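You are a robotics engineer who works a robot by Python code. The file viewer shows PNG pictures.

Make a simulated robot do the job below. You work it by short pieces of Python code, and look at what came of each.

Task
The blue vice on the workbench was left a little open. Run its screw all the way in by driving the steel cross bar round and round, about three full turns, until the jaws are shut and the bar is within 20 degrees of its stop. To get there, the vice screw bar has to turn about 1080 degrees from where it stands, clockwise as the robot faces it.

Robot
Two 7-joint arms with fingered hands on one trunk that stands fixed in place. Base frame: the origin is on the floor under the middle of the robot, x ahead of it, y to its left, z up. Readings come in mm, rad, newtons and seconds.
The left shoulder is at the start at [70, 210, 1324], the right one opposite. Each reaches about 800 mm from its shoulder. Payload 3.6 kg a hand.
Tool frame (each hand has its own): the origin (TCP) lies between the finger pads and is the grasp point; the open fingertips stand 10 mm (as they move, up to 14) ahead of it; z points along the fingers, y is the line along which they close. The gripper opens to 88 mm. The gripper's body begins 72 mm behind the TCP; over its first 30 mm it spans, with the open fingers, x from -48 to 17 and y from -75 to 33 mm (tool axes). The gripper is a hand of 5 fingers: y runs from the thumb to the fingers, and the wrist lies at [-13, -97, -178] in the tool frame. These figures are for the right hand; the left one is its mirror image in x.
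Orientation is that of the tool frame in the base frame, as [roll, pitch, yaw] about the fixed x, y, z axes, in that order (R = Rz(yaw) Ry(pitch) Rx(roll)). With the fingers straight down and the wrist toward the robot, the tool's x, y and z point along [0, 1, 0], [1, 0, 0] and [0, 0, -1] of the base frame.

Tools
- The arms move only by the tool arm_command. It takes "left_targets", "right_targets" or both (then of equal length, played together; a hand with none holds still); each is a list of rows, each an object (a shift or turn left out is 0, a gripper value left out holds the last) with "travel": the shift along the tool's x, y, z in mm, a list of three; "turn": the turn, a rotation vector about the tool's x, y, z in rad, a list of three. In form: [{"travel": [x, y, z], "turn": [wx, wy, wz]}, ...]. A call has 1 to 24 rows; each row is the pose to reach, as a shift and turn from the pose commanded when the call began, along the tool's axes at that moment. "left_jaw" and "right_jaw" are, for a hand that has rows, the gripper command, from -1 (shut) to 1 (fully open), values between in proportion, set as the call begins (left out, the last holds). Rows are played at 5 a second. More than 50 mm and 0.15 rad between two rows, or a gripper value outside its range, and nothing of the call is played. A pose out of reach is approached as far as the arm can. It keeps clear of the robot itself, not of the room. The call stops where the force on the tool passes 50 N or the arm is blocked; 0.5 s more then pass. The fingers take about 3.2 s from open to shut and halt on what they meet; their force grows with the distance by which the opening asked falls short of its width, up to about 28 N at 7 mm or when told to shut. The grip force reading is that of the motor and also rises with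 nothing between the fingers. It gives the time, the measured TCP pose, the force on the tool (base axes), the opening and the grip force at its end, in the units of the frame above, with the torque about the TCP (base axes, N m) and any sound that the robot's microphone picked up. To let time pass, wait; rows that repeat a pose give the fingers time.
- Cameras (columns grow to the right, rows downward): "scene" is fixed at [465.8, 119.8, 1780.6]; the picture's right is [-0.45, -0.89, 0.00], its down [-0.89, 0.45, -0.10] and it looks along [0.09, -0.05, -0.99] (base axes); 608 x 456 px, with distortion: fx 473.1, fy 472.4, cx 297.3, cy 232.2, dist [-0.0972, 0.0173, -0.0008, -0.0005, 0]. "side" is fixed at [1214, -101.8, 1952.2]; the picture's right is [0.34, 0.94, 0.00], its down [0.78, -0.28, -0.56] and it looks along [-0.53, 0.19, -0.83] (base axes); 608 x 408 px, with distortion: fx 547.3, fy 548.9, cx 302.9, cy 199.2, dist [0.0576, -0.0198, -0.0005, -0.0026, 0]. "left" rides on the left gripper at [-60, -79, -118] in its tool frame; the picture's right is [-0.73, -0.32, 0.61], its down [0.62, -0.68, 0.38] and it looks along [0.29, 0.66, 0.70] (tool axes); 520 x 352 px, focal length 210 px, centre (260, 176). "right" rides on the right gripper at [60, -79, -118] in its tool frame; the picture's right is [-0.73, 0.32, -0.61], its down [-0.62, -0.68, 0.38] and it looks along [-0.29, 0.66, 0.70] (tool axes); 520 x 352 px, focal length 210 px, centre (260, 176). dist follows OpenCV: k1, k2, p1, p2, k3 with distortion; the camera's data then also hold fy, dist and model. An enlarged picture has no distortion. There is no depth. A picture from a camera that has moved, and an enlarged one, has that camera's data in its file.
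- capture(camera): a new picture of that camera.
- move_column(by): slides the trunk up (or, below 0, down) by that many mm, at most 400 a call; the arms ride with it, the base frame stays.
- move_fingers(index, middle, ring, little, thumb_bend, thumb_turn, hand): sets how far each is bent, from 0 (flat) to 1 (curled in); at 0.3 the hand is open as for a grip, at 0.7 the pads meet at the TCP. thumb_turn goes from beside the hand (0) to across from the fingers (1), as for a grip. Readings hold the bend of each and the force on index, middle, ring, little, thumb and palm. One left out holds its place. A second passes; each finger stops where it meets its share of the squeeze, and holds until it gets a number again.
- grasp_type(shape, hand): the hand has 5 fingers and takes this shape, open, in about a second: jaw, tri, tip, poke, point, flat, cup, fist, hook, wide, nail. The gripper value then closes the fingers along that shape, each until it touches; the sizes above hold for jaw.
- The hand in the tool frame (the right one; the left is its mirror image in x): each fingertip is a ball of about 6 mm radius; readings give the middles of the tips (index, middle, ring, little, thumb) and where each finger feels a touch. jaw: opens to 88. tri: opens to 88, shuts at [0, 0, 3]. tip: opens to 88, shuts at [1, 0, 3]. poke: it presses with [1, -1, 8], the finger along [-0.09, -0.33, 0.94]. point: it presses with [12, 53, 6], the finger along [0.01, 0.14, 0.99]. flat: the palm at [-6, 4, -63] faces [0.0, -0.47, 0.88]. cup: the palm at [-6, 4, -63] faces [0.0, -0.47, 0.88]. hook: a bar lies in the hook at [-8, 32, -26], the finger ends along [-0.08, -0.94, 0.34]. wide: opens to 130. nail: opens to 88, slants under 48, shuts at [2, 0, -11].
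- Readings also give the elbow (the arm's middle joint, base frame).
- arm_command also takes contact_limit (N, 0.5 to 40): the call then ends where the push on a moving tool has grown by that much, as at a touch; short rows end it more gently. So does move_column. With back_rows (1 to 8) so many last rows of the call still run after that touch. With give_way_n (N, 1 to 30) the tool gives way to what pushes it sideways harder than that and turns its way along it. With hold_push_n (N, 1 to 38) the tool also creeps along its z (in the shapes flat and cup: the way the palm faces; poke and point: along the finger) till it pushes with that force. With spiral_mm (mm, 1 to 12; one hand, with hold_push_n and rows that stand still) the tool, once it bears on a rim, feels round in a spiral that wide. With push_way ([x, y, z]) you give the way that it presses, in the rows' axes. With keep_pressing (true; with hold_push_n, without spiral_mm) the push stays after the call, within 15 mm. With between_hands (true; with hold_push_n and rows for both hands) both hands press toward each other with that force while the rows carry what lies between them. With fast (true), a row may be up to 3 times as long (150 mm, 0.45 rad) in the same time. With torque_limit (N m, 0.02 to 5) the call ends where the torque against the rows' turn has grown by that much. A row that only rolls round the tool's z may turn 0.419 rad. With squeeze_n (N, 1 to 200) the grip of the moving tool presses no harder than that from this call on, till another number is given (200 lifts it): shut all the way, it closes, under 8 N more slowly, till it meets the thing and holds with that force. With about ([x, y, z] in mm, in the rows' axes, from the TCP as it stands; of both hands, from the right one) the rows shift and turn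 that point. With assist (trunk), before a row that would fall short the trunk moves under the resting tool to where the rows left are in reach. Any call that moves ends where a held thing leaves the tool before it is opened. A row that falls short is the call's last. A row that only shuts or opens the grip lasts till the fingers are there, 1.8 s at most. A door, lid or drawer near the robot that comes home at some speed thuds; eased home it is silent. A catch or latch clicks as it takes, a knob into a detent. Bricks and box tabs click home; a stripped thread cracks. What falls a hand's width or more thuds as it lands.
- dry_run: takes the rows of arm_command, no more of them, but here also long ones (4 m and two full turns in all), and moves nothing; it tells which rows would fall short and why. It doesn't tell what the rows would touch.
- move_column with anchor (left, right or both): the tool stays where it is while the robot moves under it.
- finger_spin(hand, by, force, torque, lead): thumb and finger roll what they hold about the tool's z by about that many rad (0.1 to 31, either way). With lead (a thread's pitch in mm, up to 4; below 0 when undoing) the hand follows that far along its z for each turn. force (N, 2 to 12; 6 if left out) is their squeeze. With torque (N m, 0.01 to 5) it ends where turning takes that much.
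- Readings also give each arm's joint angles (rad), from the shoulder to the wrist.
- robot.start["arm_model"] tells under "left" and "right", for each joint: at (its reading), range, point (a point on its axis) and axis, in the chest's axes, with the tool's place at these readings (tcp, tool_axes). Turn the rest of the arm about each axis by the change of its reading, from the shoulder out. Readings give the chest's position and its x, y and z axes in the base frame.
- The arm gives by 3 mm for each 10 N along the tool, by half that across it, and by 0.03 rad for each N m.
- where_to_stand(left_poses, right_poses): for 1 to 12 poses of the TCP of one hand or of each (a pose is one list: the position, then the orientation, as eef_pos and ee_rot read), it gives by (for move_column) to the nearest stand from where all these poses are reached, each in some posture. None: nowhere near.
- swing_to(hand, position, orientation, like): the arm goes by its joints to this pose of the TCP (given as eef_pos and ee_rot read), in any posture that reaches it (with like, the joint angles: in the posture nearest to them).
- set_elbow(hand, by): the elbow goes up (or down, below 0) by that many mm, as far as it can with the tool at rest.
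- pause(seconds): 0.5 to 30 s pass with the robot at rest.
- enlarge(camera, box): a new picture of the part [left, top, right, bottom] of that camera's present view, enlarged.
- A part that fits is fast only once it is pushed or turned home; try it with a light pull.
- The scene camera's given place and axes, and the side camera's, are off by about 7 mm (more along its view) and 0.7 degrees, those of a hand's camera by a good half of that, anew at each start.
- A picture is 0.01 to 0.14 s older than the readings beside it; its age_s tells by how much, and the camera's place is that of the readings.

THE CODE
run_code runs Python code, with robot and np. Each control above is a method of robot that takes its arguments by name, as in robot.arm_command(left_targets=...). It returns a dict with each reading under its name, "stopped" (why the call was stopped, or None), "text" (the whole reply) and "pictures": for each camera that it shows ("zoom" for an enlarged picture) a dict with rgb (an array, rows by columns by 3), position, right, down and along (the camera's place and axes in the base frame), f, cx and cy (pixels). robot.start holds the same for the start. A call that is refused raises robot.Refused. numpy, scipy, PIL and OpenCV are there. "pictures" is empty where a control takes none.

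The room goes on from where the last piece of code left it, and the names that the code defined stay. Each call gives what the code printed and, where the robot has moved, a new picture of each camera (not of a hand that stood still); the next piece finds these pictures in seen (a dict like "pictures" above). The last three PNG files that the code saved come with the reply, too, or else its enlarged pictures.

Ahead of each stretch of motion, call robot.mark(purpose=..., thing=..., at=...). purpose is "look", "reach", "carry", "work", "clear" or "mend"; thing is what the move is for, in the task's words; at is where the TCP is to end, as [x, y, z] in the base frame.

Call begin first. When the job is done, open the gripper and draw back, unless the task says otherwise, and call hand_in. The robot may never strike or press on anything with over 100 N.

Request:
begin()

```text
The code runs in /workdir/runs/start0.
time: 0.0
left_eef_pos: [474.4, 311.2, 1039.2]
left_ee_rot: [-3.14, -0.001, 1.568]
left_force: [-0.3, 0.6, 0.0]
left_wrist_torque: [0.02, 0.0, -0.01]
left_opening: 87.3
left_grip_force: 0.0
left_shape: jaw
left_bend: [0.3, 0.3, 0.3, 0.3, 0.3, 0.97]
left_finger forces: [0.0, 0.0, 0.0, 0.0, 0.0, 0.0]
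left_fingertips: [[-5.8, 49.6, 2.3], [8.9, 50.0, 3.6], [23.1, 50.5, -0.2], [36.0, 48.3, -15.9], [-0.1, -49.8, 1.4]]
left_joint angles: [1.993, -0.368, 2.428, 2.126, -0.773, -0.976, -2.112]
left_elbow: [347.0, 118.2, 1421.9]
right_eef_pos: [538.3, -184.1, 1077.4]
right_ee_rot: [-3.139, -0.001, 1.569]
right_force: [-0.4, 0.3, 0.5]
right_wrist_torque: [-0.01, 0.0, 0.01]
right_opening: 87.6
right_grip_force: 0.0
right_shape: jaw
right_bend: [0.3, 0.3, 0.3, 0.3, 0.3, 0.97]
right_finger forces: [0.0, 0.0, 0.0, 0.0, 0.0, 0.0]
right_fingertips: [[4.9, 49.0, 2.2], [-8.9, 50.7, 2.5], [-22.9, 49.9, -0.1], [-35.7, 47.7, -16.3], [0.3, -50.1, 1.1]]
right_joint angles: [1.089, 0.887, -1.197, 1.993, 0.733, -1.351, 1.068]
right_elbow: [266.0, -430.3, 1232.1]
trunk travel left (down, up): [-860.0, 80.0]
chest position: [4.8, 0.4, 1323.4]
chest axes: [[1.0, -0.0004, -0.003], [0.0004, 1.0, 0.0006], [0.003, -0.0006, 1.0]]
at 0 s; pictures: scene, right, left, side
```

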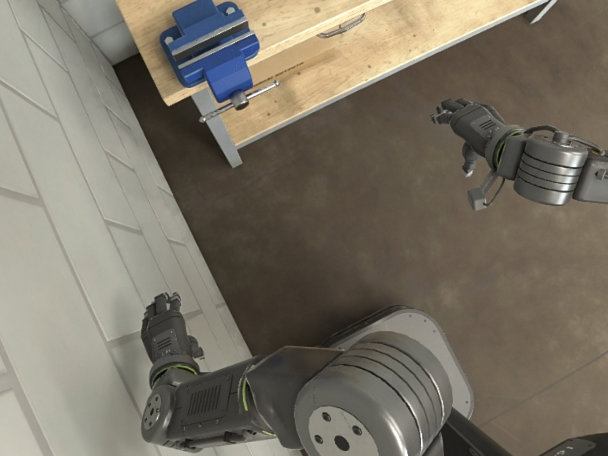

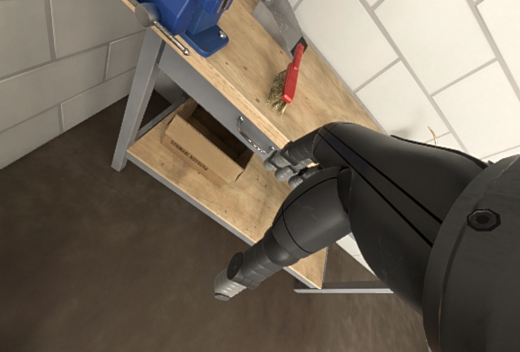

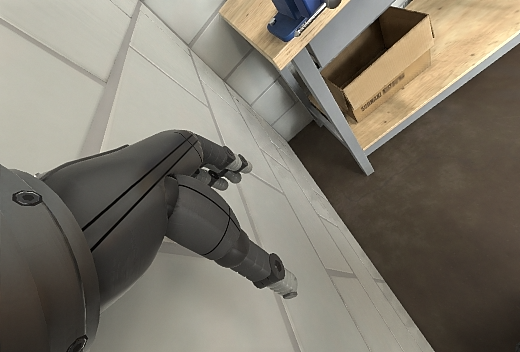

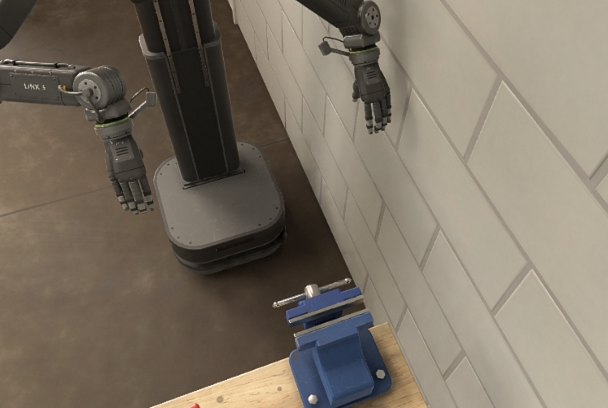

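```python
import pprint
print({k:(v if k not in('pictures','text') else None) for k,v in robot.start.items()})
for k,v in robot.start['pictures'].items():
    print(k,{a:b for a,b in v.items() if a!='rgb'})
z1=robot.enlarge(camera='scene',box=[150,0,310,140])
z2=robot.enlarge(camera='side',box=[260,260,400,360])
print(z1['text'],z2['text'])
```

```text
{'stopped': None, 'text': None, 'time': 0.0, 'left_eef_pos': [474.4, 311.2, 1039.2], 'left_ee_rot': [-3.14, -0.001, 1.568], 'left_force': [-0.3, 0.6, 0.0], 'left_wrist_torque': [0.02, 0.0, -0.01], 'left_opening': 87.3, 'left_grip_force': 0.0, 'left_shape': 'jaw', 'left_bend': [0.3, 0.3, 0.3, 0.3, 0.3, 0.97], 'left_finger forces': [0.0, 0.0, 0.0, 0.0, 0.0, 0.0], 'left_fingertips': [[-5.8, 49.6, 2.3], [8.9, 50.0, 3.6], [23.1, 50.5, -0.2], [36.0, 48.3, -15.9], [-0.1, -49.8, 1.4]], 'left_joint angles': [1.993, -0.368, 2.428, 2.126, -0.773, -0.976, -2.112], 'left_elbow': [347.0, 118.2, 1421.9], 'right_eef_pos': [538.3, -184.1, 1077.4], 'right_ee_rot': [-3.139, -0.001, 1.569], 'right_force': [-0.4, 0.3, 0.5], 'right_wrist_torque': [-0.01, 0.0, 0.01], 'right_opening': 87.6, 'right_grip_force': 0.0, 'right_shape': 'jaw', 'right_bend': [0.3, 0.3, 0.3, 0.3, 0.3, 0.97], 'right_finger forces': [0.0, 0.0, 0.0, 0.0, 0.0, 0.0], 'right_fingertips': [[4.9, 49.0, 2.2], [-8.9, 50.7, 2.5], [-22.9, 49.9, -0.1], [-35.7, 47.7, -16.3], [0.3, -50.1, 1.1]], 'right_joint angles': [1.089, 0.887, -1.197, 1.993, 0.733, -1.351, 1.068], 'right_elbow': [266.0, -430.3, 1232.1], 'trunk travel left (down, up)': [-860.0, 80.0], 'chest position': [4.8, 0.4, 1323.4], 'chest axes': [[1.0, -0.0004, -0.003], [0.0004, 1.0, 0.0006], [0.003, -0.0006, 1.0]], 'pictures': None, 'arm_model': {'left': {'at': [1.99334, -0.36861, 2.42723, 2.12599, -0.77405, -0.97564, -2.1122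], 'range': [[-1.15192, 2.96706], [-0.40143, 2.56563], [-2.56563, 2.56563], [0.03491, 2.51327], [-2.86234, 2.86234], [-1.41372, 1.41372], [-3.00197, 3.00197]], 'point': [[66.1, 143.2, 0.3], [66.1, 211.1, 0.2], [144.2, 178.0, 35.7], [342.0, 118.4, 101.2], [371.1, 184.9, 35.9], [371.1, 325.3, -103.8], [404.4, 325.2, -147.6]], 'axis': [[0.0, -1.0, 0.0006], [-0.4127, 0.0006, 0.9108], [-0.8496, 0.3601, -0.3852], [-0.0224, 0.7052, 0.7087], [0.0001, -0.7088, 0.7054], [0.6828, 0.5154, 0.5178], [-0.6049, 0.0014, 0.7963]], 'slides': [False, False, False, False, False, False, False], 'tcp': [468.7, 312.4, -281.2], 'tool_axes': [[0.0008, 1.0, -0.0011], [1.0, -0.0008, 0.0039], [0.0039, -0.0011, -1.0]]}, 'right': {'at': [1.08909, 0.88645, -1.19817, 1.99369, 0.73304, -1.35036, 1.06744], 'range': [[-1.15192, 2.96706], [-0.40143, 2.56563], [-2.56563, 2.56563], [0.03491, 2.51327], [-2.86234, 2.86234], [-1.41372, 1.41372], [-3.00197, 3.00197]], 'point': [[66.1, -141.5, 0.4], [66.1, -209.5, 0.5], [117.7, -280.8, -26.3], [261.7, -430.1, -89.0], [333.5, -363.9, -86.5], [433.8, -194.6, -64.7], [467.1, -194.7, -108.4]], 'axis': [[0.0, -1.0, 0.0006], [-0.4607, -0.0006, -0.8876], [0.5611, -0.775, -0.2907], [0.1787, -0.2296, 0.9568], [0.5068, 0.855, 0.1105], [0.6971, -0.4818, 0.531], [0.6057, -0.0005, -0.7957]], 'slides': [False, False, False, False, False, False, False], 'tcp': [531.6, -182.2, -242.0], 'tool_axes': [[-0.0001, 1.0, -0.0008], [1.0, 0.0002, 0.0049], [0.0049, -0.0008, -1.0]]}}}
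scene {'position': array([ 465.8,  119.8, 1780.6]), 'right': array([-0.451 , -0.8925,  0.    ]), 'down': array([-0.888 ,  0.4487, -0.1001]), 'along': array([ 0.0893, -0.0451, -0.995 ]), 'f': 473.1, 'cx': 297.3, 'cy': 232.2, 'fy': 472.4, 'dist': array([-0.0972,  0.0173, -0.0008, -0.0005,  0.    ]), 'model': 'radial', 'age_s': 0.036}
right {'position': array([ 458.5, -124.1, 1197.5]), 'right': array([ 0.3245, -0.7259,  0.6065]), 'down': array([-0.6815, -0.6241, -0.3821]), 'along': array([ 0.6559, -0.2894, -0.6972]), 'f': 210.2, 'cx': 260.0, 'cy': 176.0, 'age_s': 0.031}
left {'position': array([ 395.6,  251. , 1156.6]), 'right': array([-0.3252, -0.7254, -0.6066]), 'down': array([-0.6816,  0.6245, -0.3813]), 'along': array([ 0.6554,  0.2895, -0.6975]), 'f': 210.2, 'cx': 260.0, 'cy': 176.0, 'age_s': 0.037}
side {'position': array([1214. , -101.8, 1952.2]), 'right': array([0.3403, 0.9403, 0.    ]), 'down': array([ 0.7785, -0.2817, -0.5609]), 'along': array([-0.5274,  0.1909, -0.8279]), 'f': 547.3, 'cx': 302.9, 'cy': 199.2, 'fy': 548.9, 'dist': array([ 0.0576, -0.0198, -0.0005, -0.0026,  0.    ]), 'model': 'radial', 'age_s': 0.039}
3.08 times; it has an f, cx and cy of its own 4.13 times; it has an f, cx and cy of its own
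at 0 s; pictures: 002_zoom.png, 003_zoom.png
```

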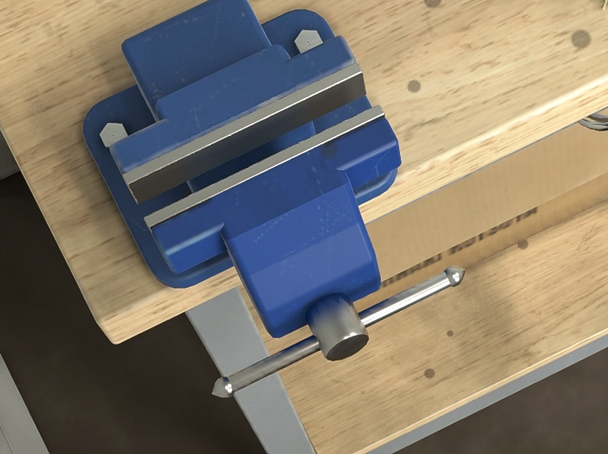

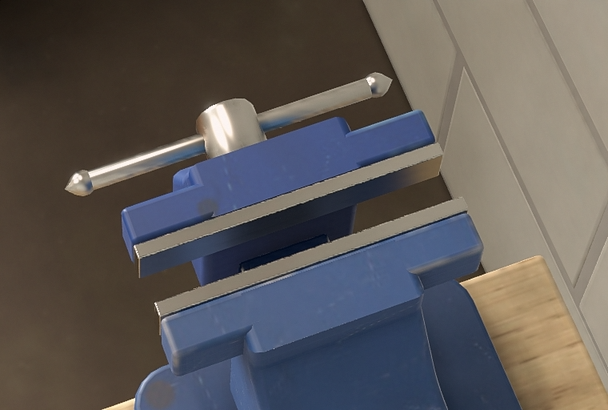

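```python
import cv2
from PIL import Image
from scipy.spatial.transform import Rotation as Rot
np.set_printoptions(precision=2,suppress=True)
def ray(c,u,v):
    x=(u-c['cx'])/c['f']; y=(v-c['cy'])/c.get('fy',c['f'])
    if 'dist' in c and c['dist'] is not None:
        x,y=cv2.undistortPoints(np.array([[[x,y]]],float),np.eye(3),np.array(c['dist'],float))[0,0]
    d=np.array(c['along'])+x*np.array(c['right'])+y*np.array(c['down'])
    return np.array(c['position'],float),d/np.linalg.norm(d)
def proj(c,P):
    d=np.array(P,float)-c['position']
    p=np.array([d@c['right'],d@c['down'],d@c['along']])
    x,y=p[:2]/p[2]
    if 'dist' in c and c['dist'] is not None:
        x,y=cv2.projectPoints(np.array([[x,y,1.]]),np.zeros(3),np.zeros(3),np.eye(3),np.array(c['dist'],float))[0][0,0]
    return np.array([c['cx']+c['f']*x,c['cy']+c.get('fy',c['f'])*y])
def tri(*obs):
    A=np.zeros((3,3));b=np.zeros(3);rs=[]
    for c,u,v in obs:
        o,d=ray(c,u,v);M=np.eye(3)-np.outer(d,d);A+=M;b+=M@o;rs.append((o,d))
    P=np.linalg.solve(A,b)
    return P,[round(float(np.linalg.norm(np.cross(P-o,d))),1) for o,d in rs]
c1=z1['pictures']['zoom'];c2=z2['pictures']['zoom']
print({a:b for a,b in c1.items() if a!='rgb'})
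for n,a,b in [('Lend',(212,392),(392,81)),('Rend',(466,273),(66,187)),('Lball',(223,387),(378,84)),('Rball',(455,276),(80,183)),
 ('movjaw L',(145,218),(441,150)),('movjaw R',(380,106),(138,257)),('fixjaw L',(127,183),(464,198)),('fixjaw R',(362,72),(156,304)),('bench corner',(113,344),(541,256))]:
    print(n,*tri((c1,*a),(c2,*b)))
z3=robot.enlarge(camera='right',box=[110,0,250,95])
z4=robot.enlarge(camera='left',box=[240,0,360,80])
```

```text
{'position': array([ 465.8,  119.8, 1780.6]), 'right': array([-0.45, -0.89,  0.  ]), 'down': array([-0.89,  0.45, -0.1 ]), 'along': array([ 0.09, -0.05, -0.99]), 'f': 1458.5, 'cx': 518.1, 'cy': 739.8, 'age_s': 0.036}
Lend [798.23 150.03 965.3 ] [0.7, 0.7]
Rend [796.22 -13.12 964.  ] [0.1, 0.1]
Lball [797.72 143.   966.03] [0.6, 0.6]
Rball [797.02  -6.45 965.12] [0.1, 0.1]
movjaw L [ 868.21  137.79 1042.03] [0.6, 0.6]
movjaw R [ 868.84   -1.18 1040.16] [0.1, 0.1]
fixjaw L [ 891.2   138.4  1040.07] [0.9, 0.9]
fixjaw R [ 890.64   -0.96 1039.69] [0.3, 0.3]
bench corner [881.55 196.53 899.51] [3.1, 3.1]
at 0 s; pictures: 004_zoom.png, 005_zoom.png
```

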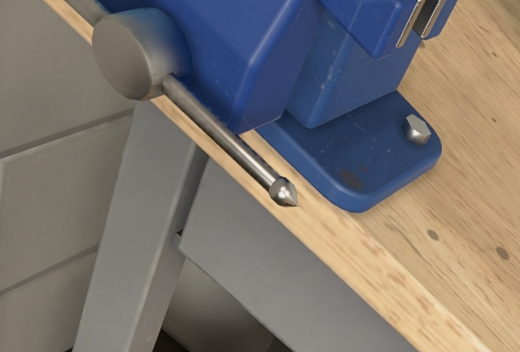

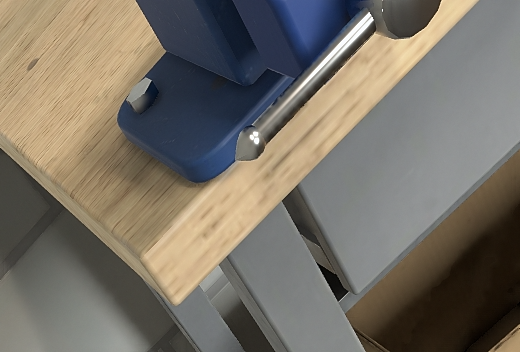

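```python
c3=z3['pictures']['zoom'];c4=z4['pictures']['zoom']
print('Rball',tri((c1,455,276),(c2,80,183),(c3,283,191)), tri((c1,455,276),(c3,283,191)),tri((c2,80,183),(c3,283,191)))
print('Lball',tri((c1,223,387),(c2,378,84),(c4,250,144)),tri((c1,223,387),(c4,250,144)),tri((c2,378,84),(c4,250,144)))
print('hubface',tri((c1,347,346),(c3,121,57)))
z5=robot.enlarge(camera='scene',box=[190,55,290,130])
z6=robot.enlarge(camera='scene',box=[160,10,262,86])
z7=robot.enlarge(camera='side',box=[270,272,372,340])
```

```text
Rball (array([795.75,  -6.16, 957.47]), [4.2, 1.8, 3.3]) (array([800.18,  -5.94, 952.49]), [3.0, 3.0]) (array([793.01,  -5.52, 955.55]), [0.1, 0.1])
Lball (array([797.19, 146.66, 953.2 ]), [6.5, 4.4, 5.5]) (array([807.87, 145.43, 942.99]), [2.5, 2.5]) (array([792.19, 149.55, 951.27]), [2.3, 2.3])
hubface (array([789.94,  69.69, 952.38]), [3.5, 3.5])
at 0 s; pictures: 006_zoom.png, 007_zoom.png, 008_zoom.png
```

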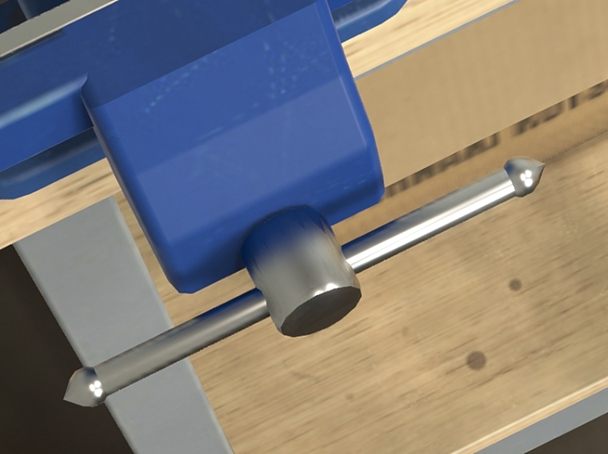

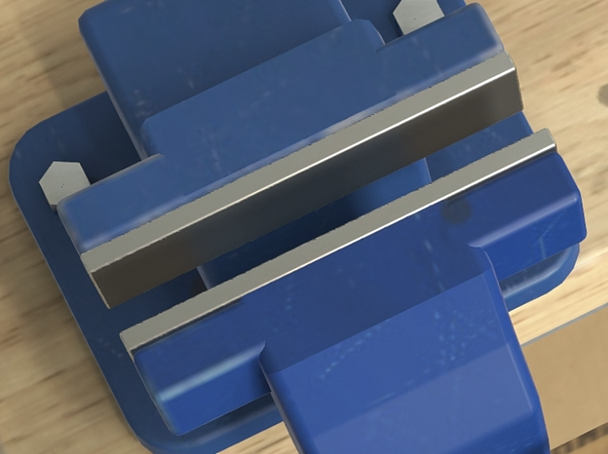

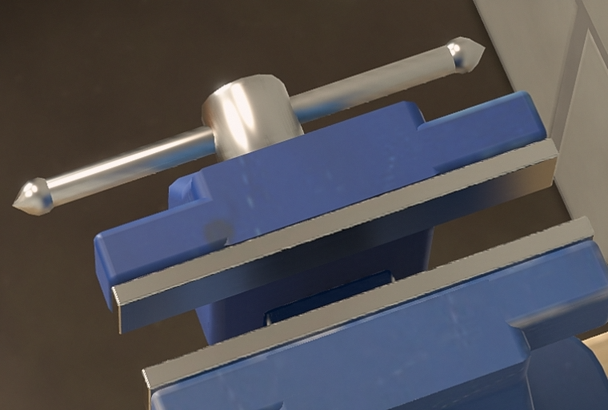

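```python
S=robot.start; P0=S['pictures']
def onplane(c,u,v,ax,val):
    o,d=ray(c,u,v);return o+d*(val-o[ax])/d[ax]
for uv in [(113,66),(252,355)]: print('wall',onplane(P0['scene'],*uv,2,0))
for uv in [(236,25),(350,272)]: print('wall',onplane(P0['side'],*uv,2,0))
def pose(r,h): return np.array(r[h+'_eef_pos'],float),Rot.from_euler('xyz',r[h+'_ee_rot']).as_matrix()
def tips(r,h):
    p,R=pose(r,h);return p+np.array(r[h+'_fingertips'])@R.T
ims=[];ZZ={}
for cam in['scene','side']:
    for h in['left','right']:
        T=tips(S,h);uv=np.array([proj(P0[cam],t) for t in T]);m=(uv.min(0)+uv.max(0))/2
        hw,hh=(51,38) if cam=='scene' else (51,34)
        z=robot.enlarge(camera=cam,box=[int(m[0]-hw),int(m[1]-hh),int(m[0]+hw),int(m[1]+hh)])['pictures']['zoom'];ZZ[cam,h]=z
        im=z['rgb'].copy()
        for i,t in enumerate(T):
            q=proj(z,t);cv2.circle(im,(int(q[0]),int(q[1])),2,(255,0,0),-1);cv2.putText(im,str(i),(int(q[0])+3,int(q[1])),0,0.4,(255,255,0))
            print(cam,h,i,q)
        ims.append(im)
Image.fromarray(np.hstack(ims[:2])).save('a.png');Image.fromarray(np.hstack(ims[2:])).save('b.png')
```

```text
wall [1561.47  397.81    0.  ]
wall [291.62 396.29   0.  ]
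wall [-1225.76   395.26     0.  ]
wall [359.45 405.55   0.  ]
scene left 0 [322.68  51.21]
scene left 1 [274.09  74.27]
scene left 2 [221.55  97.21]
scene left 3 [162.91 130.48]
scene left 4 [460.83 397.39]
scene right 0 [204.38 115.49]
scene right 1 [246.05  88.11]
scene right 2 [296.15  64.66]
scene right 3 [362.78  28.81]
scene right 4 [398.37 429.72]
side left 0 [300.84 303.73]
side left 1 [337.55 296.51]
side left 2 [374.58 280.76]
side left 3 [409.54 238.96]
side left 4 [210.34 111.83]
side right 0 [377.55 312.54]
side right 1 [335.06 329.95]
side right 2 [287.9  336.32]
side right 3 [231.85 314.52]
side right 4 [304.44  75.87]
at 0 s; pictures: a.png, b.png
```

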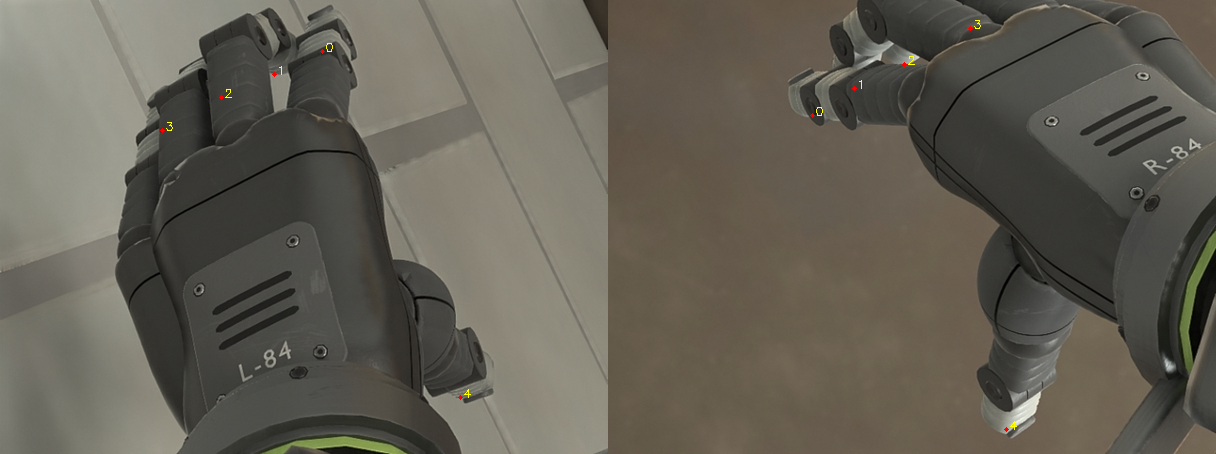

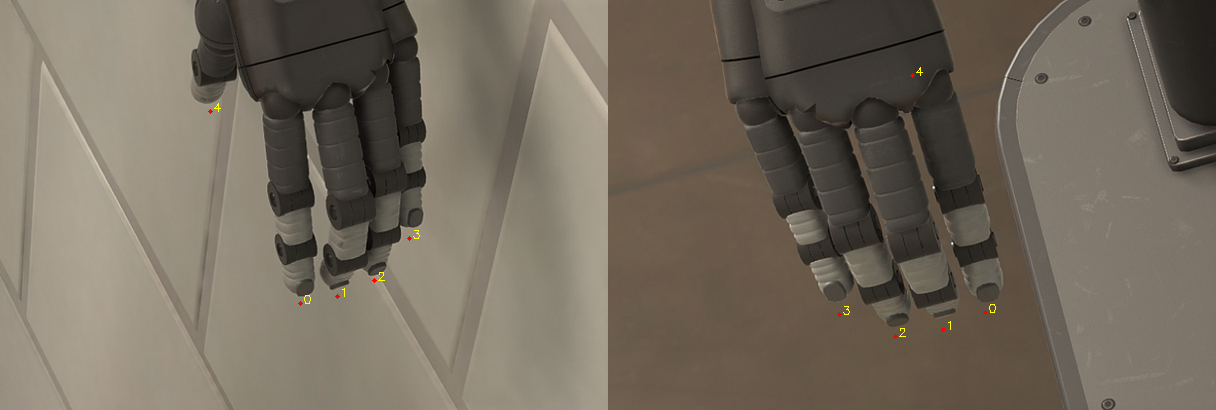

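```python
from scipy.optimize import least_squares
c5=z5['pictures']['zoom'];c6=z6['pictures']['zoom'];c7=z7['pictures']['zoom']
TL=tips(S,'left');TR=tips(S,'right')
known=[('scene',ZZ['scene','left'],(472,383),TL[4]),('scene',ZZ['scene','right'],(402,412),TR[4])]
for i,uv in [(0,(299,280)),(1,(336,273)),(3,(411,212)),(4,(208,89))]: known.append(('side',ZZ['side','left'],uv,TL[i]))
for i,uv in [(0,(377,285)),(1,(334,302)),(2,(285,309)),(3,(226,285))]: known.append(('side',ZZ['side','right'],uv,TR[i]))
feat={'Rtip':[('scene',c5,(545,165)),('side',c7,(13,205)),('right',c3,(298,205))],
'Rball':[('scene',c5,(522,176)),('side',c7,(35,197)),('right',c3,(283,191))],
'Ltip':[('scene',c5,(64,399)),('side',c7,(485,48)),('left',c4,(236,160))],
'Lball':[('scene',c5,(88,387)),('side',c7,(463,55)),('left',c4,(250,144))],
'hub':[('scene',c5,(321,311)),('right',c3,(121,57))],
'boltL':[('scene',c6,(63,181)),('left',c4,(139,89)),('side',P0['side'],(380.5,374.5))],
'boltR':[('scene',c6,(419,12)),('right',c3,(419,125)),('side',P0['side'],(312.5,399.5))],
'movL':[('scene',c6,(120,333)),('side',c7,(558,153))],
'movR':[('scene',c6,(547,128)),('side',c7,(119,305))],
'fixL':[('scene',c6,(90,272)),('side',c7,(589,216))],
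'fixR':[('scene',c6,(515,68)),('side',c7,(143,370))],
}
names=['scene','side','left','right']
def adj(c,x):
    c=dict(c);R=Rot.from_rotvec(x[3:]).as_matrix();c['position']=c['position']+x[:3]
    for k in['right','down','along']:c[k]=R@c[k]
    return c
def rerr(c,uv,P):
    d=(P-c['position'])@c['along'];return (proj(c,P)-uv)*d/c['f']
fn=list(feat)
def res(x):
    r=[];X={n:x[6*i:6*i+6] for i,n in enumerate(names)}
    for n in names:
        s=1 if n in('scene','side') else .55
        r+=list(X[n][:3]/(5*s))+list(X[n][3:]/(0.008*s))
    for n,c,uv,P in known:r+=list(rerr(adj(c,X[n]),uv,P)/1.5)
    for j,k in enumerate(fn):
        P=x[24+3*j:27+3*j]
        for n,c,uv in feat[k]:r+=list(rerr(adj(c,X[n]),uv,P)/(2 if 'dist' in c else .6))
    return np.array(r)
x0=np.concatenate([np.zeros(24)]+[tri(*[(c,*uv) for n,c,uv in feat[k]])[0] for k in fn])
sol=least_squares(res,x0,x_scale='jac');x=sol.x;print(sol.cost)
CX={n:x[6*i:6*i+6] for i,n in enumerate(names)}
sd=np.sqrt(np.diag(np.linalg.inv(sol.jac.T@sol.jac)))
for n in names:print(n,CX[n][:3],np.degrees(CX[n][3:]))
FP={}
for j,k in enumerate(fn):FP[k]=x[24+3*j:27+3*j];print(k,FP[k],sd[24+3*j:27+3*j])
a5=adj(c5,CX['scene']);a3=adj(c3,CX['right']);a4=adj(c4,CX['left']);a7=adj(c7,CX['side'])
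print('jaw bottom R',tri((a5,383,197),(a3,238,133)))
print('jaw bottom L',tri((a5,182,293),(a4,292,77)))
zc=FP['hub'][2]
for uv in [(243,250),(328,215),(277,325),(360,290),(430,203),(441,230),(514,157),(529,195)]:print(uv,onplane(a5,*uv,2,zc))
print('hub top at body',onplane(a5,277,211,1,FP['hub'][1]))
```

```text
6.401508642508005
scene [-0.26  4.25  1.39] [-0.04  0.22 -0.21]
side [ 1.41 -1.34 -1.8 ] [ 0.03 -0.34  0.06]
left [-0.58 -3.95  1.57] [-0.12 -0.08 -0.04]
right [ 0.45 -1.52 -1.1 ] [-0.05 -0.   -0.15]
Rtip [800.09 -14.08 949.7 ] [0.98 0.82 1.78]
Rball [799.94  -6.08 949.82] [0.97 0.82 1.78]
Ltip [800.31 152.89 949.46] [0.96 0.91 1.79]
Lball [800.33 144.85 949.74] [0.95 0.91 1.79]
hub [789.17  69.65 949.91] [1.19 0.94 2.09]
boltL [984.97 135.82 926.56] [1.53 1.16 2.32]
boltR [984.76   2.19 925.96] [1.56 1.1  2.33]
movL [ 872.82  139.98 1028.52] [0.98 1.05 1.94]
movR [ 873.03   -1.28 1027.69] [0.99 0.97 1.88]
fixL [ 894.37  140.29 1027.89] [1.   1.09 1.98]
fixR [ 894.22   -1.16 1027.75] [1.01 1.   1.93]
jaw bottom R (array([819.81,  32.44, 939.52]), [3.0, 3.0])
jaw bottom L (array([817.01, 109.33, 947.01]), [4.3, 4.3])
(243, 250) [817.85  82.45 949.91]
(328, 215) [815.96  53.86 949.91]
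(277, 325) [791.46  83.68 949.91]
(360, 290) [789.82  55.72 949.91]
(430, 203) [805.02  23.78 949.91]
(441, 230) [795.67  24.63 949.91]
(514, 157) [806.43  -6.27 949.91]
(529, 195) [793.32  -4.91 949.91]
hub top at body [810.38  69.65 982.26]
at 0 s; pictures: none, as the robot has not moved
```

```python
for uv in [(135,205),(358,95),(182,293),(383,197)]:print('front face',uv,onplane(a5,*uv,0,817.5))
a6=adj(c6,CX['scene'])
print('top fold',tri((a6,266,378),(a7,418,102)),tri((a6,492,262),(a7,196,172)))
AM=S['arm_model']['left']
def fk(q,chest=np.zeros(3)):
    R=np.eye(3);t=np.zeros(3);pts=[]
    for i in range(7):
        p=np.array(AM['point'][i]);a=np.array(AM['axis'][i]);a=a/np.linalg.norm(a)
        pts.append(R@p+t+chest)
        Ri=Rot.from_rotvec(a*(q[i]-AM['at'][i])).as_matrix()
        t=t+R@(p-Ri@p);R=R@Ri
    return R@np.array(AM['tcp'])+t+chest,R@np.array(AM['tool_axes']).T,np.array(pts)
def Rpitch(a): # finger direction in the tool = [0,cos a,sin a] -> base +x
    return np.array([[0,1,0],[np.cos(a),0,np.sin(a)],[np.sin(a),0,-np.cos(a)]]).T
RW=Rpitch(np.arctan2(.47,.88));tipT=np.array([-8,89,-18.])
YC,ZC,XB,RAD=69.4,950.,800.,60.
def tip_at(th,depth=7,r=RAD):
    t=np.radians(th);return np.array([XB+depth+7*max(0,th-79)/360,YC-r*np.sin(t),ZC+r*np.cos(t)])
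eul=list(Rot.from_matrix(RW).as_euler('xyz'))
poses=[list(tip_at(t)-RW@tipT)+eul for t in [65,180,270,360,810,855,900,990,1080,1125,1170,1200]]
print(np.array(poses))
print(robot.where_to_stand(left_poses=poses)['text'])
def rows_to(p0,R0,pl):
    return [{'travel':list(map(float,R0.T@(p-p0))),'turn':list(map(float,Rot.from_matrix(R0.T@R).as_rotvec()))} for p,R in pl]
p0,R0=pose(S,'left')
for dz in (150,200,250):
    pl=[(tip_at(t)-RW@tipT+[0,0,dz],RW) for t in [65]+list(range(810,1230,30))]
    d=robot.dry_run(left_targets=rows_to(p0,R0,pl));print(dz,d)
```

```text
front face (135, 205) [ 817.5   107.4  1012.51]
front face (358, 95) [ 817.5    35.51 1013.38]
front face (182, 293) [817.5  105.27 941.65]
front face (383, 197) [817.5   34.94 940.09]
top fold (array([ 841.88,  107.18, 1025.92]), [0.4, 0.4]) (array([ 841.91,   33.21, 1030.27]), [0.9, 0.9])
[[736.98  23.02 917.55   2.65   0.     1.57]
 [738.94  77.4  832.19   2.65   0.     1.57]
 [740.69 137.4  892.19   2.65   0.     1.57]
 [742.44  77.4  952.19   2.65   0.     1.57]
 [751.19  17.4  892.19   2.65   0.     1.57]
 [752.06  34.97 849.77   2.65   0.     1.57]
 [752.94  77.4  832.19   2.65   0.     1.57]
 [754.69 137.4  892.19   2.65   0.     1.57]
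 [756.44  77.4  952.19   2.65   0.     1.57]
 [757.31  34.97 934.62   2.65   0.     1.57]
 [758.19  17.4  892.19   2.65   0.     1.57]
 [758.77  25.44 862.19   2.65   0.     1.57]]
by: -300.0
150 {'stopped': None, 'text': "left hand would fall short: row 1, 2, 3, 4, 5, 6, 7, 8, 9, 10, 11, 12, 13, 14, 15 (row 1: the arm would meet the robot's body; short by 354.0 mm and 0.454 rad; another posture of the arm reaches the last pose; with assist the robot looks for a place from which the rows are in reach)\nleft fingertips at the last pose, as now bent (base frame): [[803.0, 22.0, 1035.0], [804.0, 36.0, 1035.0], [803.0, 50.0, 1037.0], [793.0, 63.0, 1051.0], [715.0, 26.0, 989.0]]", 'left hand would fall short': "row 1, 2, 3, 4, 5, 6, 7, 8, 9, 10, 11, 12, 13, 14, 15 (row 1: the arm would meet the robot's body; short by 354.0 mm and 0.454 rad; another posture of the arm reaches the last pose; with assist the robot looks for a place from which the rows are in reach)", 'left fingertips at the last pose, as now bent (base frame)': [[803.0, 22.0, 1035.0], [804.0, 36.0, 1035.0], [803.0, 50.0, 1037.0], [793.0, 63.0, 1051.0], [715.0, 26.0, 989.0]], 'pictures': {}}
200 {'stopped': None, 'text': "left hand would fall short: row 1, 2, 3, 4, 5, 6, 7, 8, 9, 10, 11, 12, 13, 14, 15 (row 1: the arm would meet the robot's body; short by 373.0 mm and 0.471 rad; another posture of the arm reaches the last pose; with assist the robot looks for a place from which the rows are in reach)\nleft fingertips at the last pose, as now bent (base frame): [[803.0, 22.0, 1085.0], [804.0, 36.0, 1085.0], [803.0, 50.0, 1087.0], [793.0, 63.0, 1101.0], [715.0, 27.0, 1039.0]]", 'left hand would fall short': "row 1, 2, 3, 4, 5, 6, 7, 8, 9, 10, 11, 12, 13, 14, 15 (row 1: the arm would meet the robot's body; short by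 373.0 mm and 0.471 rad; another posture of the arm reaches the last pose; with assist the robot looks for a place from which the rows are in reach)", 'left fingertips at the last pose, as now bent (base frame)': [[803.0, 22.0, 1085.0], [804.0, 36.0, 1085.0], [803.0, 50.0, 1087.0], [793.0, 63.0, 1101.0], [715.0, 27.0, 1039.0]], 'pictures': {}}
250 {'stopped': None, 'text': "left hand would fall short: row 1, 2, 3, 4, 5, 6, 7, 8, 9, 10, 11, 12, 13, 14, 15 (row 1: the arm would meet the robot's body; short by 376.0 mm and 0.454 rad; another posture of the arm reaches the last pose; with assist the robot looks for a place from which the rows are in reach)\nleft fingertips at the last pose, as now bent (base frame): [[803.0, 22.0, 1135.0], [804.0, 36.0, 1135.0], [803.0, 50.0, 1137.0], [793.0, 63.0, 1151.0], [715.0, 27.0, 1089.0]]", 'left hand would fall short': "row 1, 2, 3, 4, 5, 6, 7, 8, 9, 10, 11, 12, 13, 14, 15 (row 1: the arm would meet the robot's body; short by 376.0 mm and 0.454 rad; another posture of the arm reaches the last pose; with assist the robot looks for a place from which the rows are in reach)", 'left fingertips at the last pose, as now bent (base frame)': [[803.0, 22.0, 1135.0], [804.0, 36.0, 1135.0], [803.0, 50.0, 1137.0], [793.0, 63.0, 1151.0], [715.0, 27.0, 1089.0]], 'pictures': {}}
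at 0 s; pictures: scene, side
```

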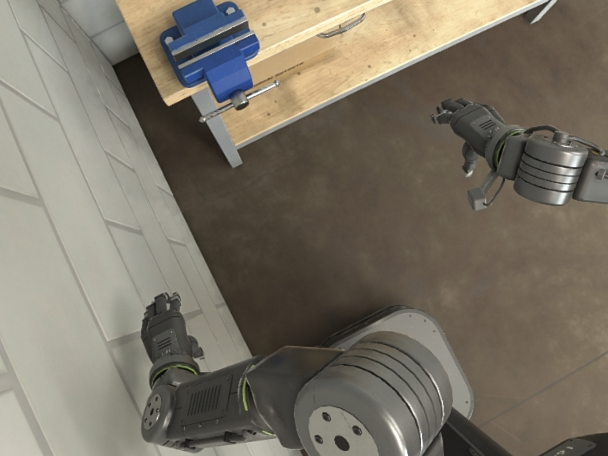

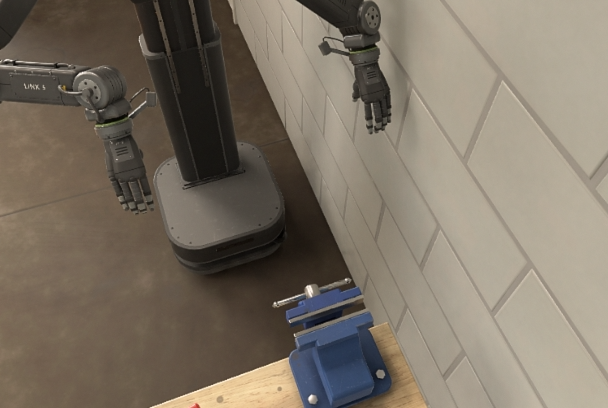

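```python
def mkfk(h):
    AM=S['arm_model'][h]
    def fk(q,chest=np.zeros(3)):
        R=np.eye(3);t=np.zeros(3);pts=[]
        for i in range(7):
            p=np.array(AM['point'][i]);a=np.array(AM['axis'][i]);a=a/np.linalg.norm(a)
            pts.append(R@p+t+chest)
            Ri=Rot.from_rotvec(a*(q[i]-AM['at'][i])).as_matrix()
            t=t+R@(p-Ri@p);R=R@Ri
        return R@np.array(AM['tcp'])+t+chest,R@np.array(AM['tool_axes']).T,np.array(pts)
    return fk
fkR=mkfk('right');fkL=mkfk('left')
q=np.array(S['right_joint angles'])
for e in [.035,.2,.3,.4,.5,.6,.7,.8,1.0]:
    q[3]=e;pts=fkR(q)[2];print(e,np.linalg.norm(pts[5]-pts[1]).round(1),end='; ')
print()
tipR=np.array([8,89,-18.]);wr=np.array([-13,-97,-178.])
p0,R0=pose(S,'right')
for roll,yaw in [(0,10),(0,15),(45,5),(45,10),(60,10),(45,15)]:
    R=Rot.from_euler('xz',[roll,yaw],degrees=True).as_matrix()@RW
    ths=[65,180,270,360,810,855,900,945,990,1035,1080,1170]
    W=np.array([tip_at(t)+R@(wr-tipR) for t in ths])
    eul=list(Rot.from_matrix(R).as_euler('xyz'))
    print(roll,yaw,'wrist z',W[:,2].mean().round(),[np.linalg.norm(W-[71,-209,1324-dz],axis=1).max().round() for dz in(250,300,340,380)],robot.where_to_stand(right_poses=[list(tip_at(t)-R@tipR)+eul for t in ths])['text'])
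    for dz in (300,340):
        pl=[(tip_at(t)-R@tipR+[0,0,dz],R) for t in [65]+list(range(810,1230,30))]
        print('   ',dz,robot.dry_run(right_targets=rows_to(p0,R0,pl))['text'].split('\n')[0])
```

```text
0.035 598.9; 0.2 600.8; 0.3 600.0; 0.4 597.6; 0.5 593.8; 0.6 588.5; 0.7 581.7; 0.8 573.5; 1.0 552.7; 
0 10 wrist z 1002.0 [np.float64(594.0), np.float64(591.0), np.float64(590.0), np.float64(593.0)] by: None
    300 every row is in reach
    340 every row is in reach
0 15 wrist z 1002.0 [np.float64(591.0), np.float64(587.0), np.float64(587.0), np.float64(590.0)] by: None
    300 every row is in reach
    340 every row is in reach
45 5 wrist z 972.0 [np.float64(593.0), np.float64(586.0), np.float64(584.0), np.float64(584.0)] by: None
    300 every row is in reach
    340 every row is in reach
45 10 wrist z 972.0 [np.float64(591.0), np.float64(583.0), np.float64(581.0), np.float64(582.0)] by: None
    300 every row is in reach
    340 every row is in reach
60 10 wrist z 957.0 [np.float64(594.0), np.float64(584.0), np.float64(581.0), np.float64(580.0)] by: None
    300 every row is in reach
    340 every row is in reach
45 15 wrist z 972.0 [np.float64(592.0), np.float64(584.0), np.float64(582.0), np.float64(582.0)] by: None
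    300 every row is in reach
    340 every row is in reach
at 0 s; pictures: scene, side
```

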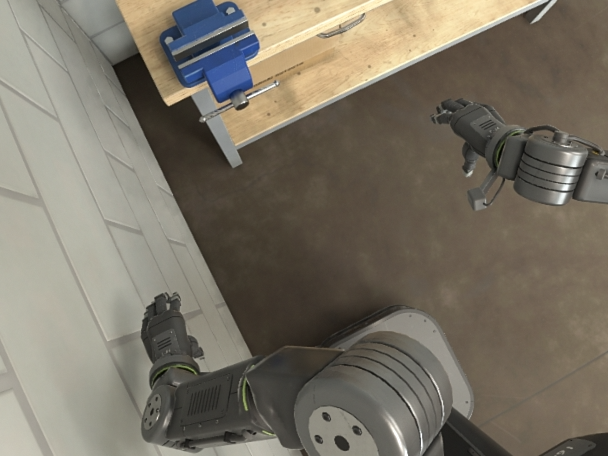

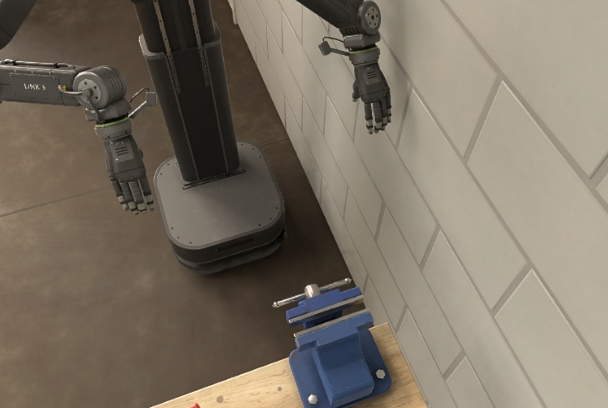

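```python
RR=Rot.from_euler('xz',[45,10],degrees=True).as_matrix()@RW
robot.mark(purpose='reach',thing='steel cross bar of the vice',at=[float(v) for v in tip_at(65)-RR@tipR])
r=robot.move_fingers(index=0.0,middle=1.0,ring=1.0,little=1.0,hand='right')
print(r['text'])
tipR=np.array(r['right_fingertips'][0])
p0,R0=pose(r,'right')
for dz in (310,340):
  for ex in (0,8,15):
    pl=[(tip_at(t)-RR@tipR+[ex,0,dz],RR) for t in [65]+list(range(810,1230,30))]
    print('   ',dz,ex,robot.dry_run(right_targets=rows_to(p0,R0,pl))['text'].split('\n')[0])
def zoom_at(cam,P,hw=51):
    m=proj(adj(P0[cam],CX[cam]),P);hh=int(hw*(.75 if cam=='scene' else .67))
    H,W=P0[cam]['rgb'].shape[:2]
    l=int(np.clip(m[0]-hw,0,W-2*hw));t=int(np.clip(m[1]-hh,0,H-2*hh))
    return adj(robot.enlarge(camera=cam,box=[l,t,l+2*hw,t+2*hh])['pictures']['zoom'],CX[cam])
T=tips(r,'right')
f1=zoom_at('scene',T[0]-[30,0,0],60);f2=zoom_at('side',T[0]-[30,0,-15],60)
print(proj(f1,T[0]),proj(f2,T[0]))
```

```text
time: 2.2
left_eef_pos: [474.0, 311.6, 1039.4]
left_ee_rot: [-3.138, -0.001, 1.568]
left_force: [-0.5, -0.7, -0.1]
left_mean force: [0.06, 0.25, -0.12]
left_wrist_torque: [0.03, -0.01, 0.02]
left_opening: 87.3
left_grip_force: 0.1
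left_shape: jaw
left_bend: [0.3, 0.3, 0.3, 0.3, 0.3, 0.97]
left_finger forces: [0.0, 0.0, 0.1, 0.0, 0.0, 0.1]
left_fingertips: [[-5.8, 49.6, 2.3], [8.9, 50.0, 3.6], [23.1, 50.5, -0.2], [36.0, 48.3, -15.9], [-0.1, -49.8, 1.4]]
left_joint angles: [1.993, -0.368, 2.426, 2.126, -0.777, -0.976, -2.112]
left_elbow: [347.0, 118.2, 1421.9]
right_eef_pos: [536.0, -182.8, 1079.0]
right_ee_rot: [-3.139, -0.003, 1.569]
right_force: [0.0, -0.3, -0.4]
right_mean force: [-0.11, 0.03, 0.01]
right_wrist_torque: [0.01, -0.03, -0.02]
right_opening: 119.0
right_grip_force: 0.2
right_shape: fingers
right_bend: [0.0, 0.93, 0.9, 0.84, 0.3, 0.97]
right_finger forces: [0.0, 0.1, 0.1, 0.0, 0.0, 0.0]
right_fingertips: [[9.9, 80.2, -20.5], [-7.9, -15.1, -38.4], [-18.9, -20.5, -35.2], [-28.1, -16.1, -26.9], [0.3, -50.1, 1.1]]
right_joint angles: [1.089, 0.887, -1.197, 1.998, 0.735, -1.354, 1.07]
right_elbow: [266.0, -430.3, 1232.1]
trunk travel left (down, up): [-860.0, 80.0]
chest position: [4.8, 0.4, 1323.4]
chest axes: [[1.0, 0.0, -0.003], [0.0, 1.0, 0.0006], [0.003, -0.0006, 1.0]]
    310 0 every row is in reach
    310 8 every row is in reach
    310 15 right hand would fall short: row 7, 8 (row 7: the arm is stretched; short by 13.0 mm and 0.0 rad; another posture of the arm reaches the last pose; with assist the robot looks for a place from which the rows are in reach)
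    340 0 every row is in reach
    340 8 every row is in reach
    340 15 right hand would fall short: row 8 (row 8: the arm is stretched; short by 12.0 mm and 0.0 rad; another posture of the arm reaches the last pose; with assist the robot looks for a place from which the rows are in reach)
[254.06 148.48] [330.09 294.69]
at 2 s; pictures: scene, right, side, 044_zoom.png, 045_zoom.png
```

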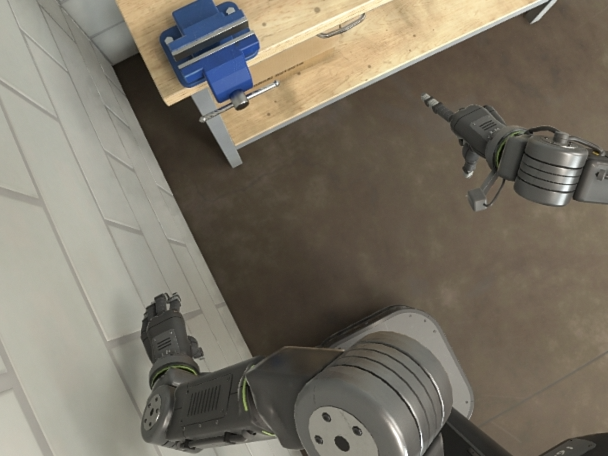

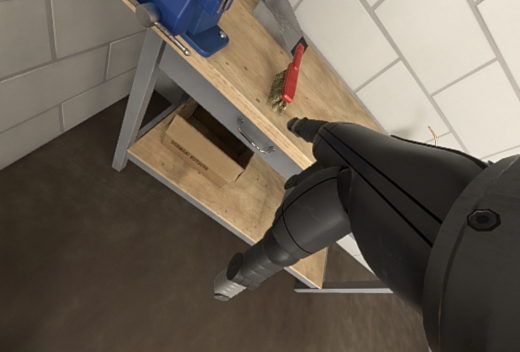

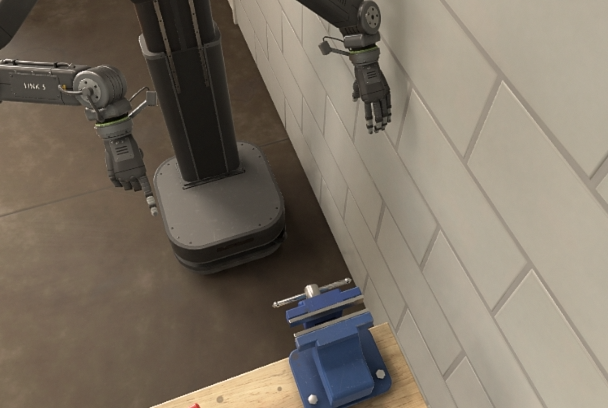

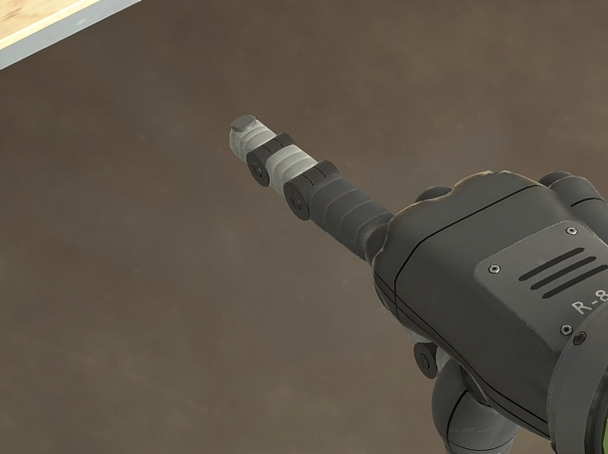

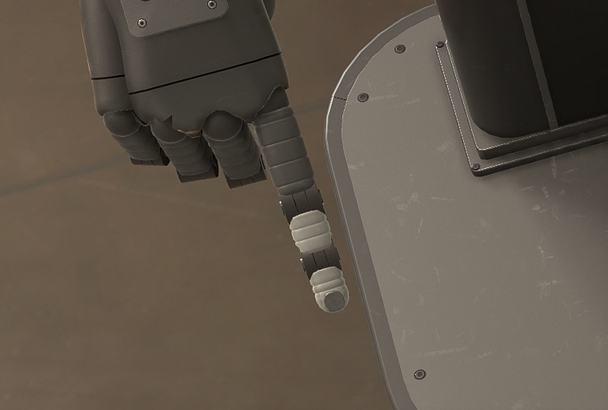

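```python
for n,a,b in [('nail',(243,123),(334,301)),('end',(235,135),(334,309)),('DIP',(270,160),(321,261)),('PIP',(310,190),(302,203)),('MCP',(385,243),(270,105))]:
    P,e=tri((f1,*a),(f2,*b));print(n,R0.T@(P-p0),e)
zz=robot.enlarge(camera='right',box=[265,95,352,154])['pictures']['zoom']
im=zz['rgb'].copy()
for cc,col in((zz,(255,0,0)),(adj(zz,CX['right']),(0,255,0))):
    q=proj(cc,T[0]);d=(T[0]-cc['position'])@cc['along'];print(q,d)
    cv2.circle(im,(int(q[0]),int(q[1])),int(6*cc['f']/d),col,1)
Image.fromarray(im).resize((1040,704)).save('a.png')
```

```text
nail [ 11.43  87.46 -26.26] [0.2, 0.2]
end [ 11.22  86.55 -19.25] [1.4, 1.4]
DIP [ 11.09  72.36 -30.42] [0.6, 0.6]
PIP [ 10.85  55.79 -44.26] [0.7, 0.7]
MCP [  9.99  27.76 -67.54] [0.4, 0.4]
[161.3  226.72] 186.67929852520894
[156.54 214.93] 185.14787241299862
at 2 s; pictures: a.png
```

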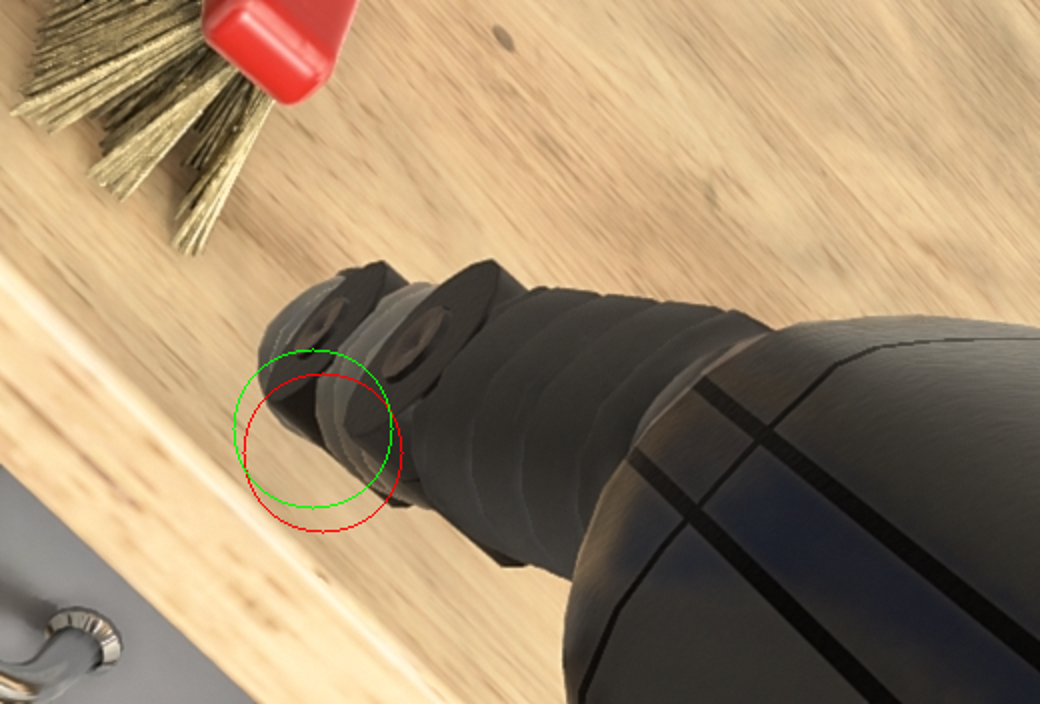

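```python
RW=Rpitch(np.radians(39.7));fdir=np.array([.02,.77,.64]);RAD=58.
def tip_at(th,depth=7,r=None):
    r=RAD if r is None else r
    t=np.radians(th);return np.array([XB+depth+7*max(0,th-79)/360,YC-r*np.sin(t),ZC+r*np.cos(t)])
for roll,yaw in [(0,12),(0,15),(0,18),(0,22),(20,15),(20,18)]:
    R=Rot.from_euler('xz',[roll,yaw],degrees=True).as_matrix()@RW
    W=np.array([tip_at(t)+R@(wr-tipR) for t in range(810,1200,10)])
    print(roll,yaw,R@fdir,'wrist z',W[:,2].mean().round(),[float(np.linalg.norm(W-[71,-209,1324-dz],axis=1).max().round()) for dz in(320,340,360,380)])
    for ex in (4,8,12):
        pl=[(tip_at(t)-R@tipR+[ex,0,360],R) for t in [65]+list(range(900,1110,15))]
        print('   ',ex,robot.dry_run(right_targets=rows_to(p0,R0,pl))['text'].split('\n')[0][:120])
```

```text
0 12 [ 0.98  0.23 -0.  ] wrist z 957.0 [592.0, 590.0, 590.0, 590.0]
    4 every row is in reach
    8 every row is in reach
    12 every row is in reach
0 15 [ 0.96  0.28 -0.  ] wrist z 957.0 [590.0, 589.0, 588.0, 588.0]
    4 every row is in reach
    8 every row is in reach
    12 every row is in reach
0 18 [ 0.95  0.33 -0.  ] wrist z 957.0 [589.0, 588.0, 587.0, 588.0]
    4 every row is in reach
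    8 every row is in reach
    12 every row is in reach
0 22 [ 0.92  0.39 -0.  ] wrist z 957.0 [590.0, 589.0, 588.0, 588.0]
    4 every row is in reach
    8 every row is in reach
    12 every row is in reach
20 15 [0.96 0.28 0.01] wrist z 949.0 [591.0, 589.0, 588.0, 588.0]
    4 every row is in reach
    8 every row is in reach
    12 every row is in reach
20 18 [0.95 0.33 0.01] wrist z 949.0 [590.0, 588.0, 587.0, 587.0]
    4 every row is in reach
    8 every row is in reach
    12 every row is in reach
at 2 s; pictures: scene, side
```

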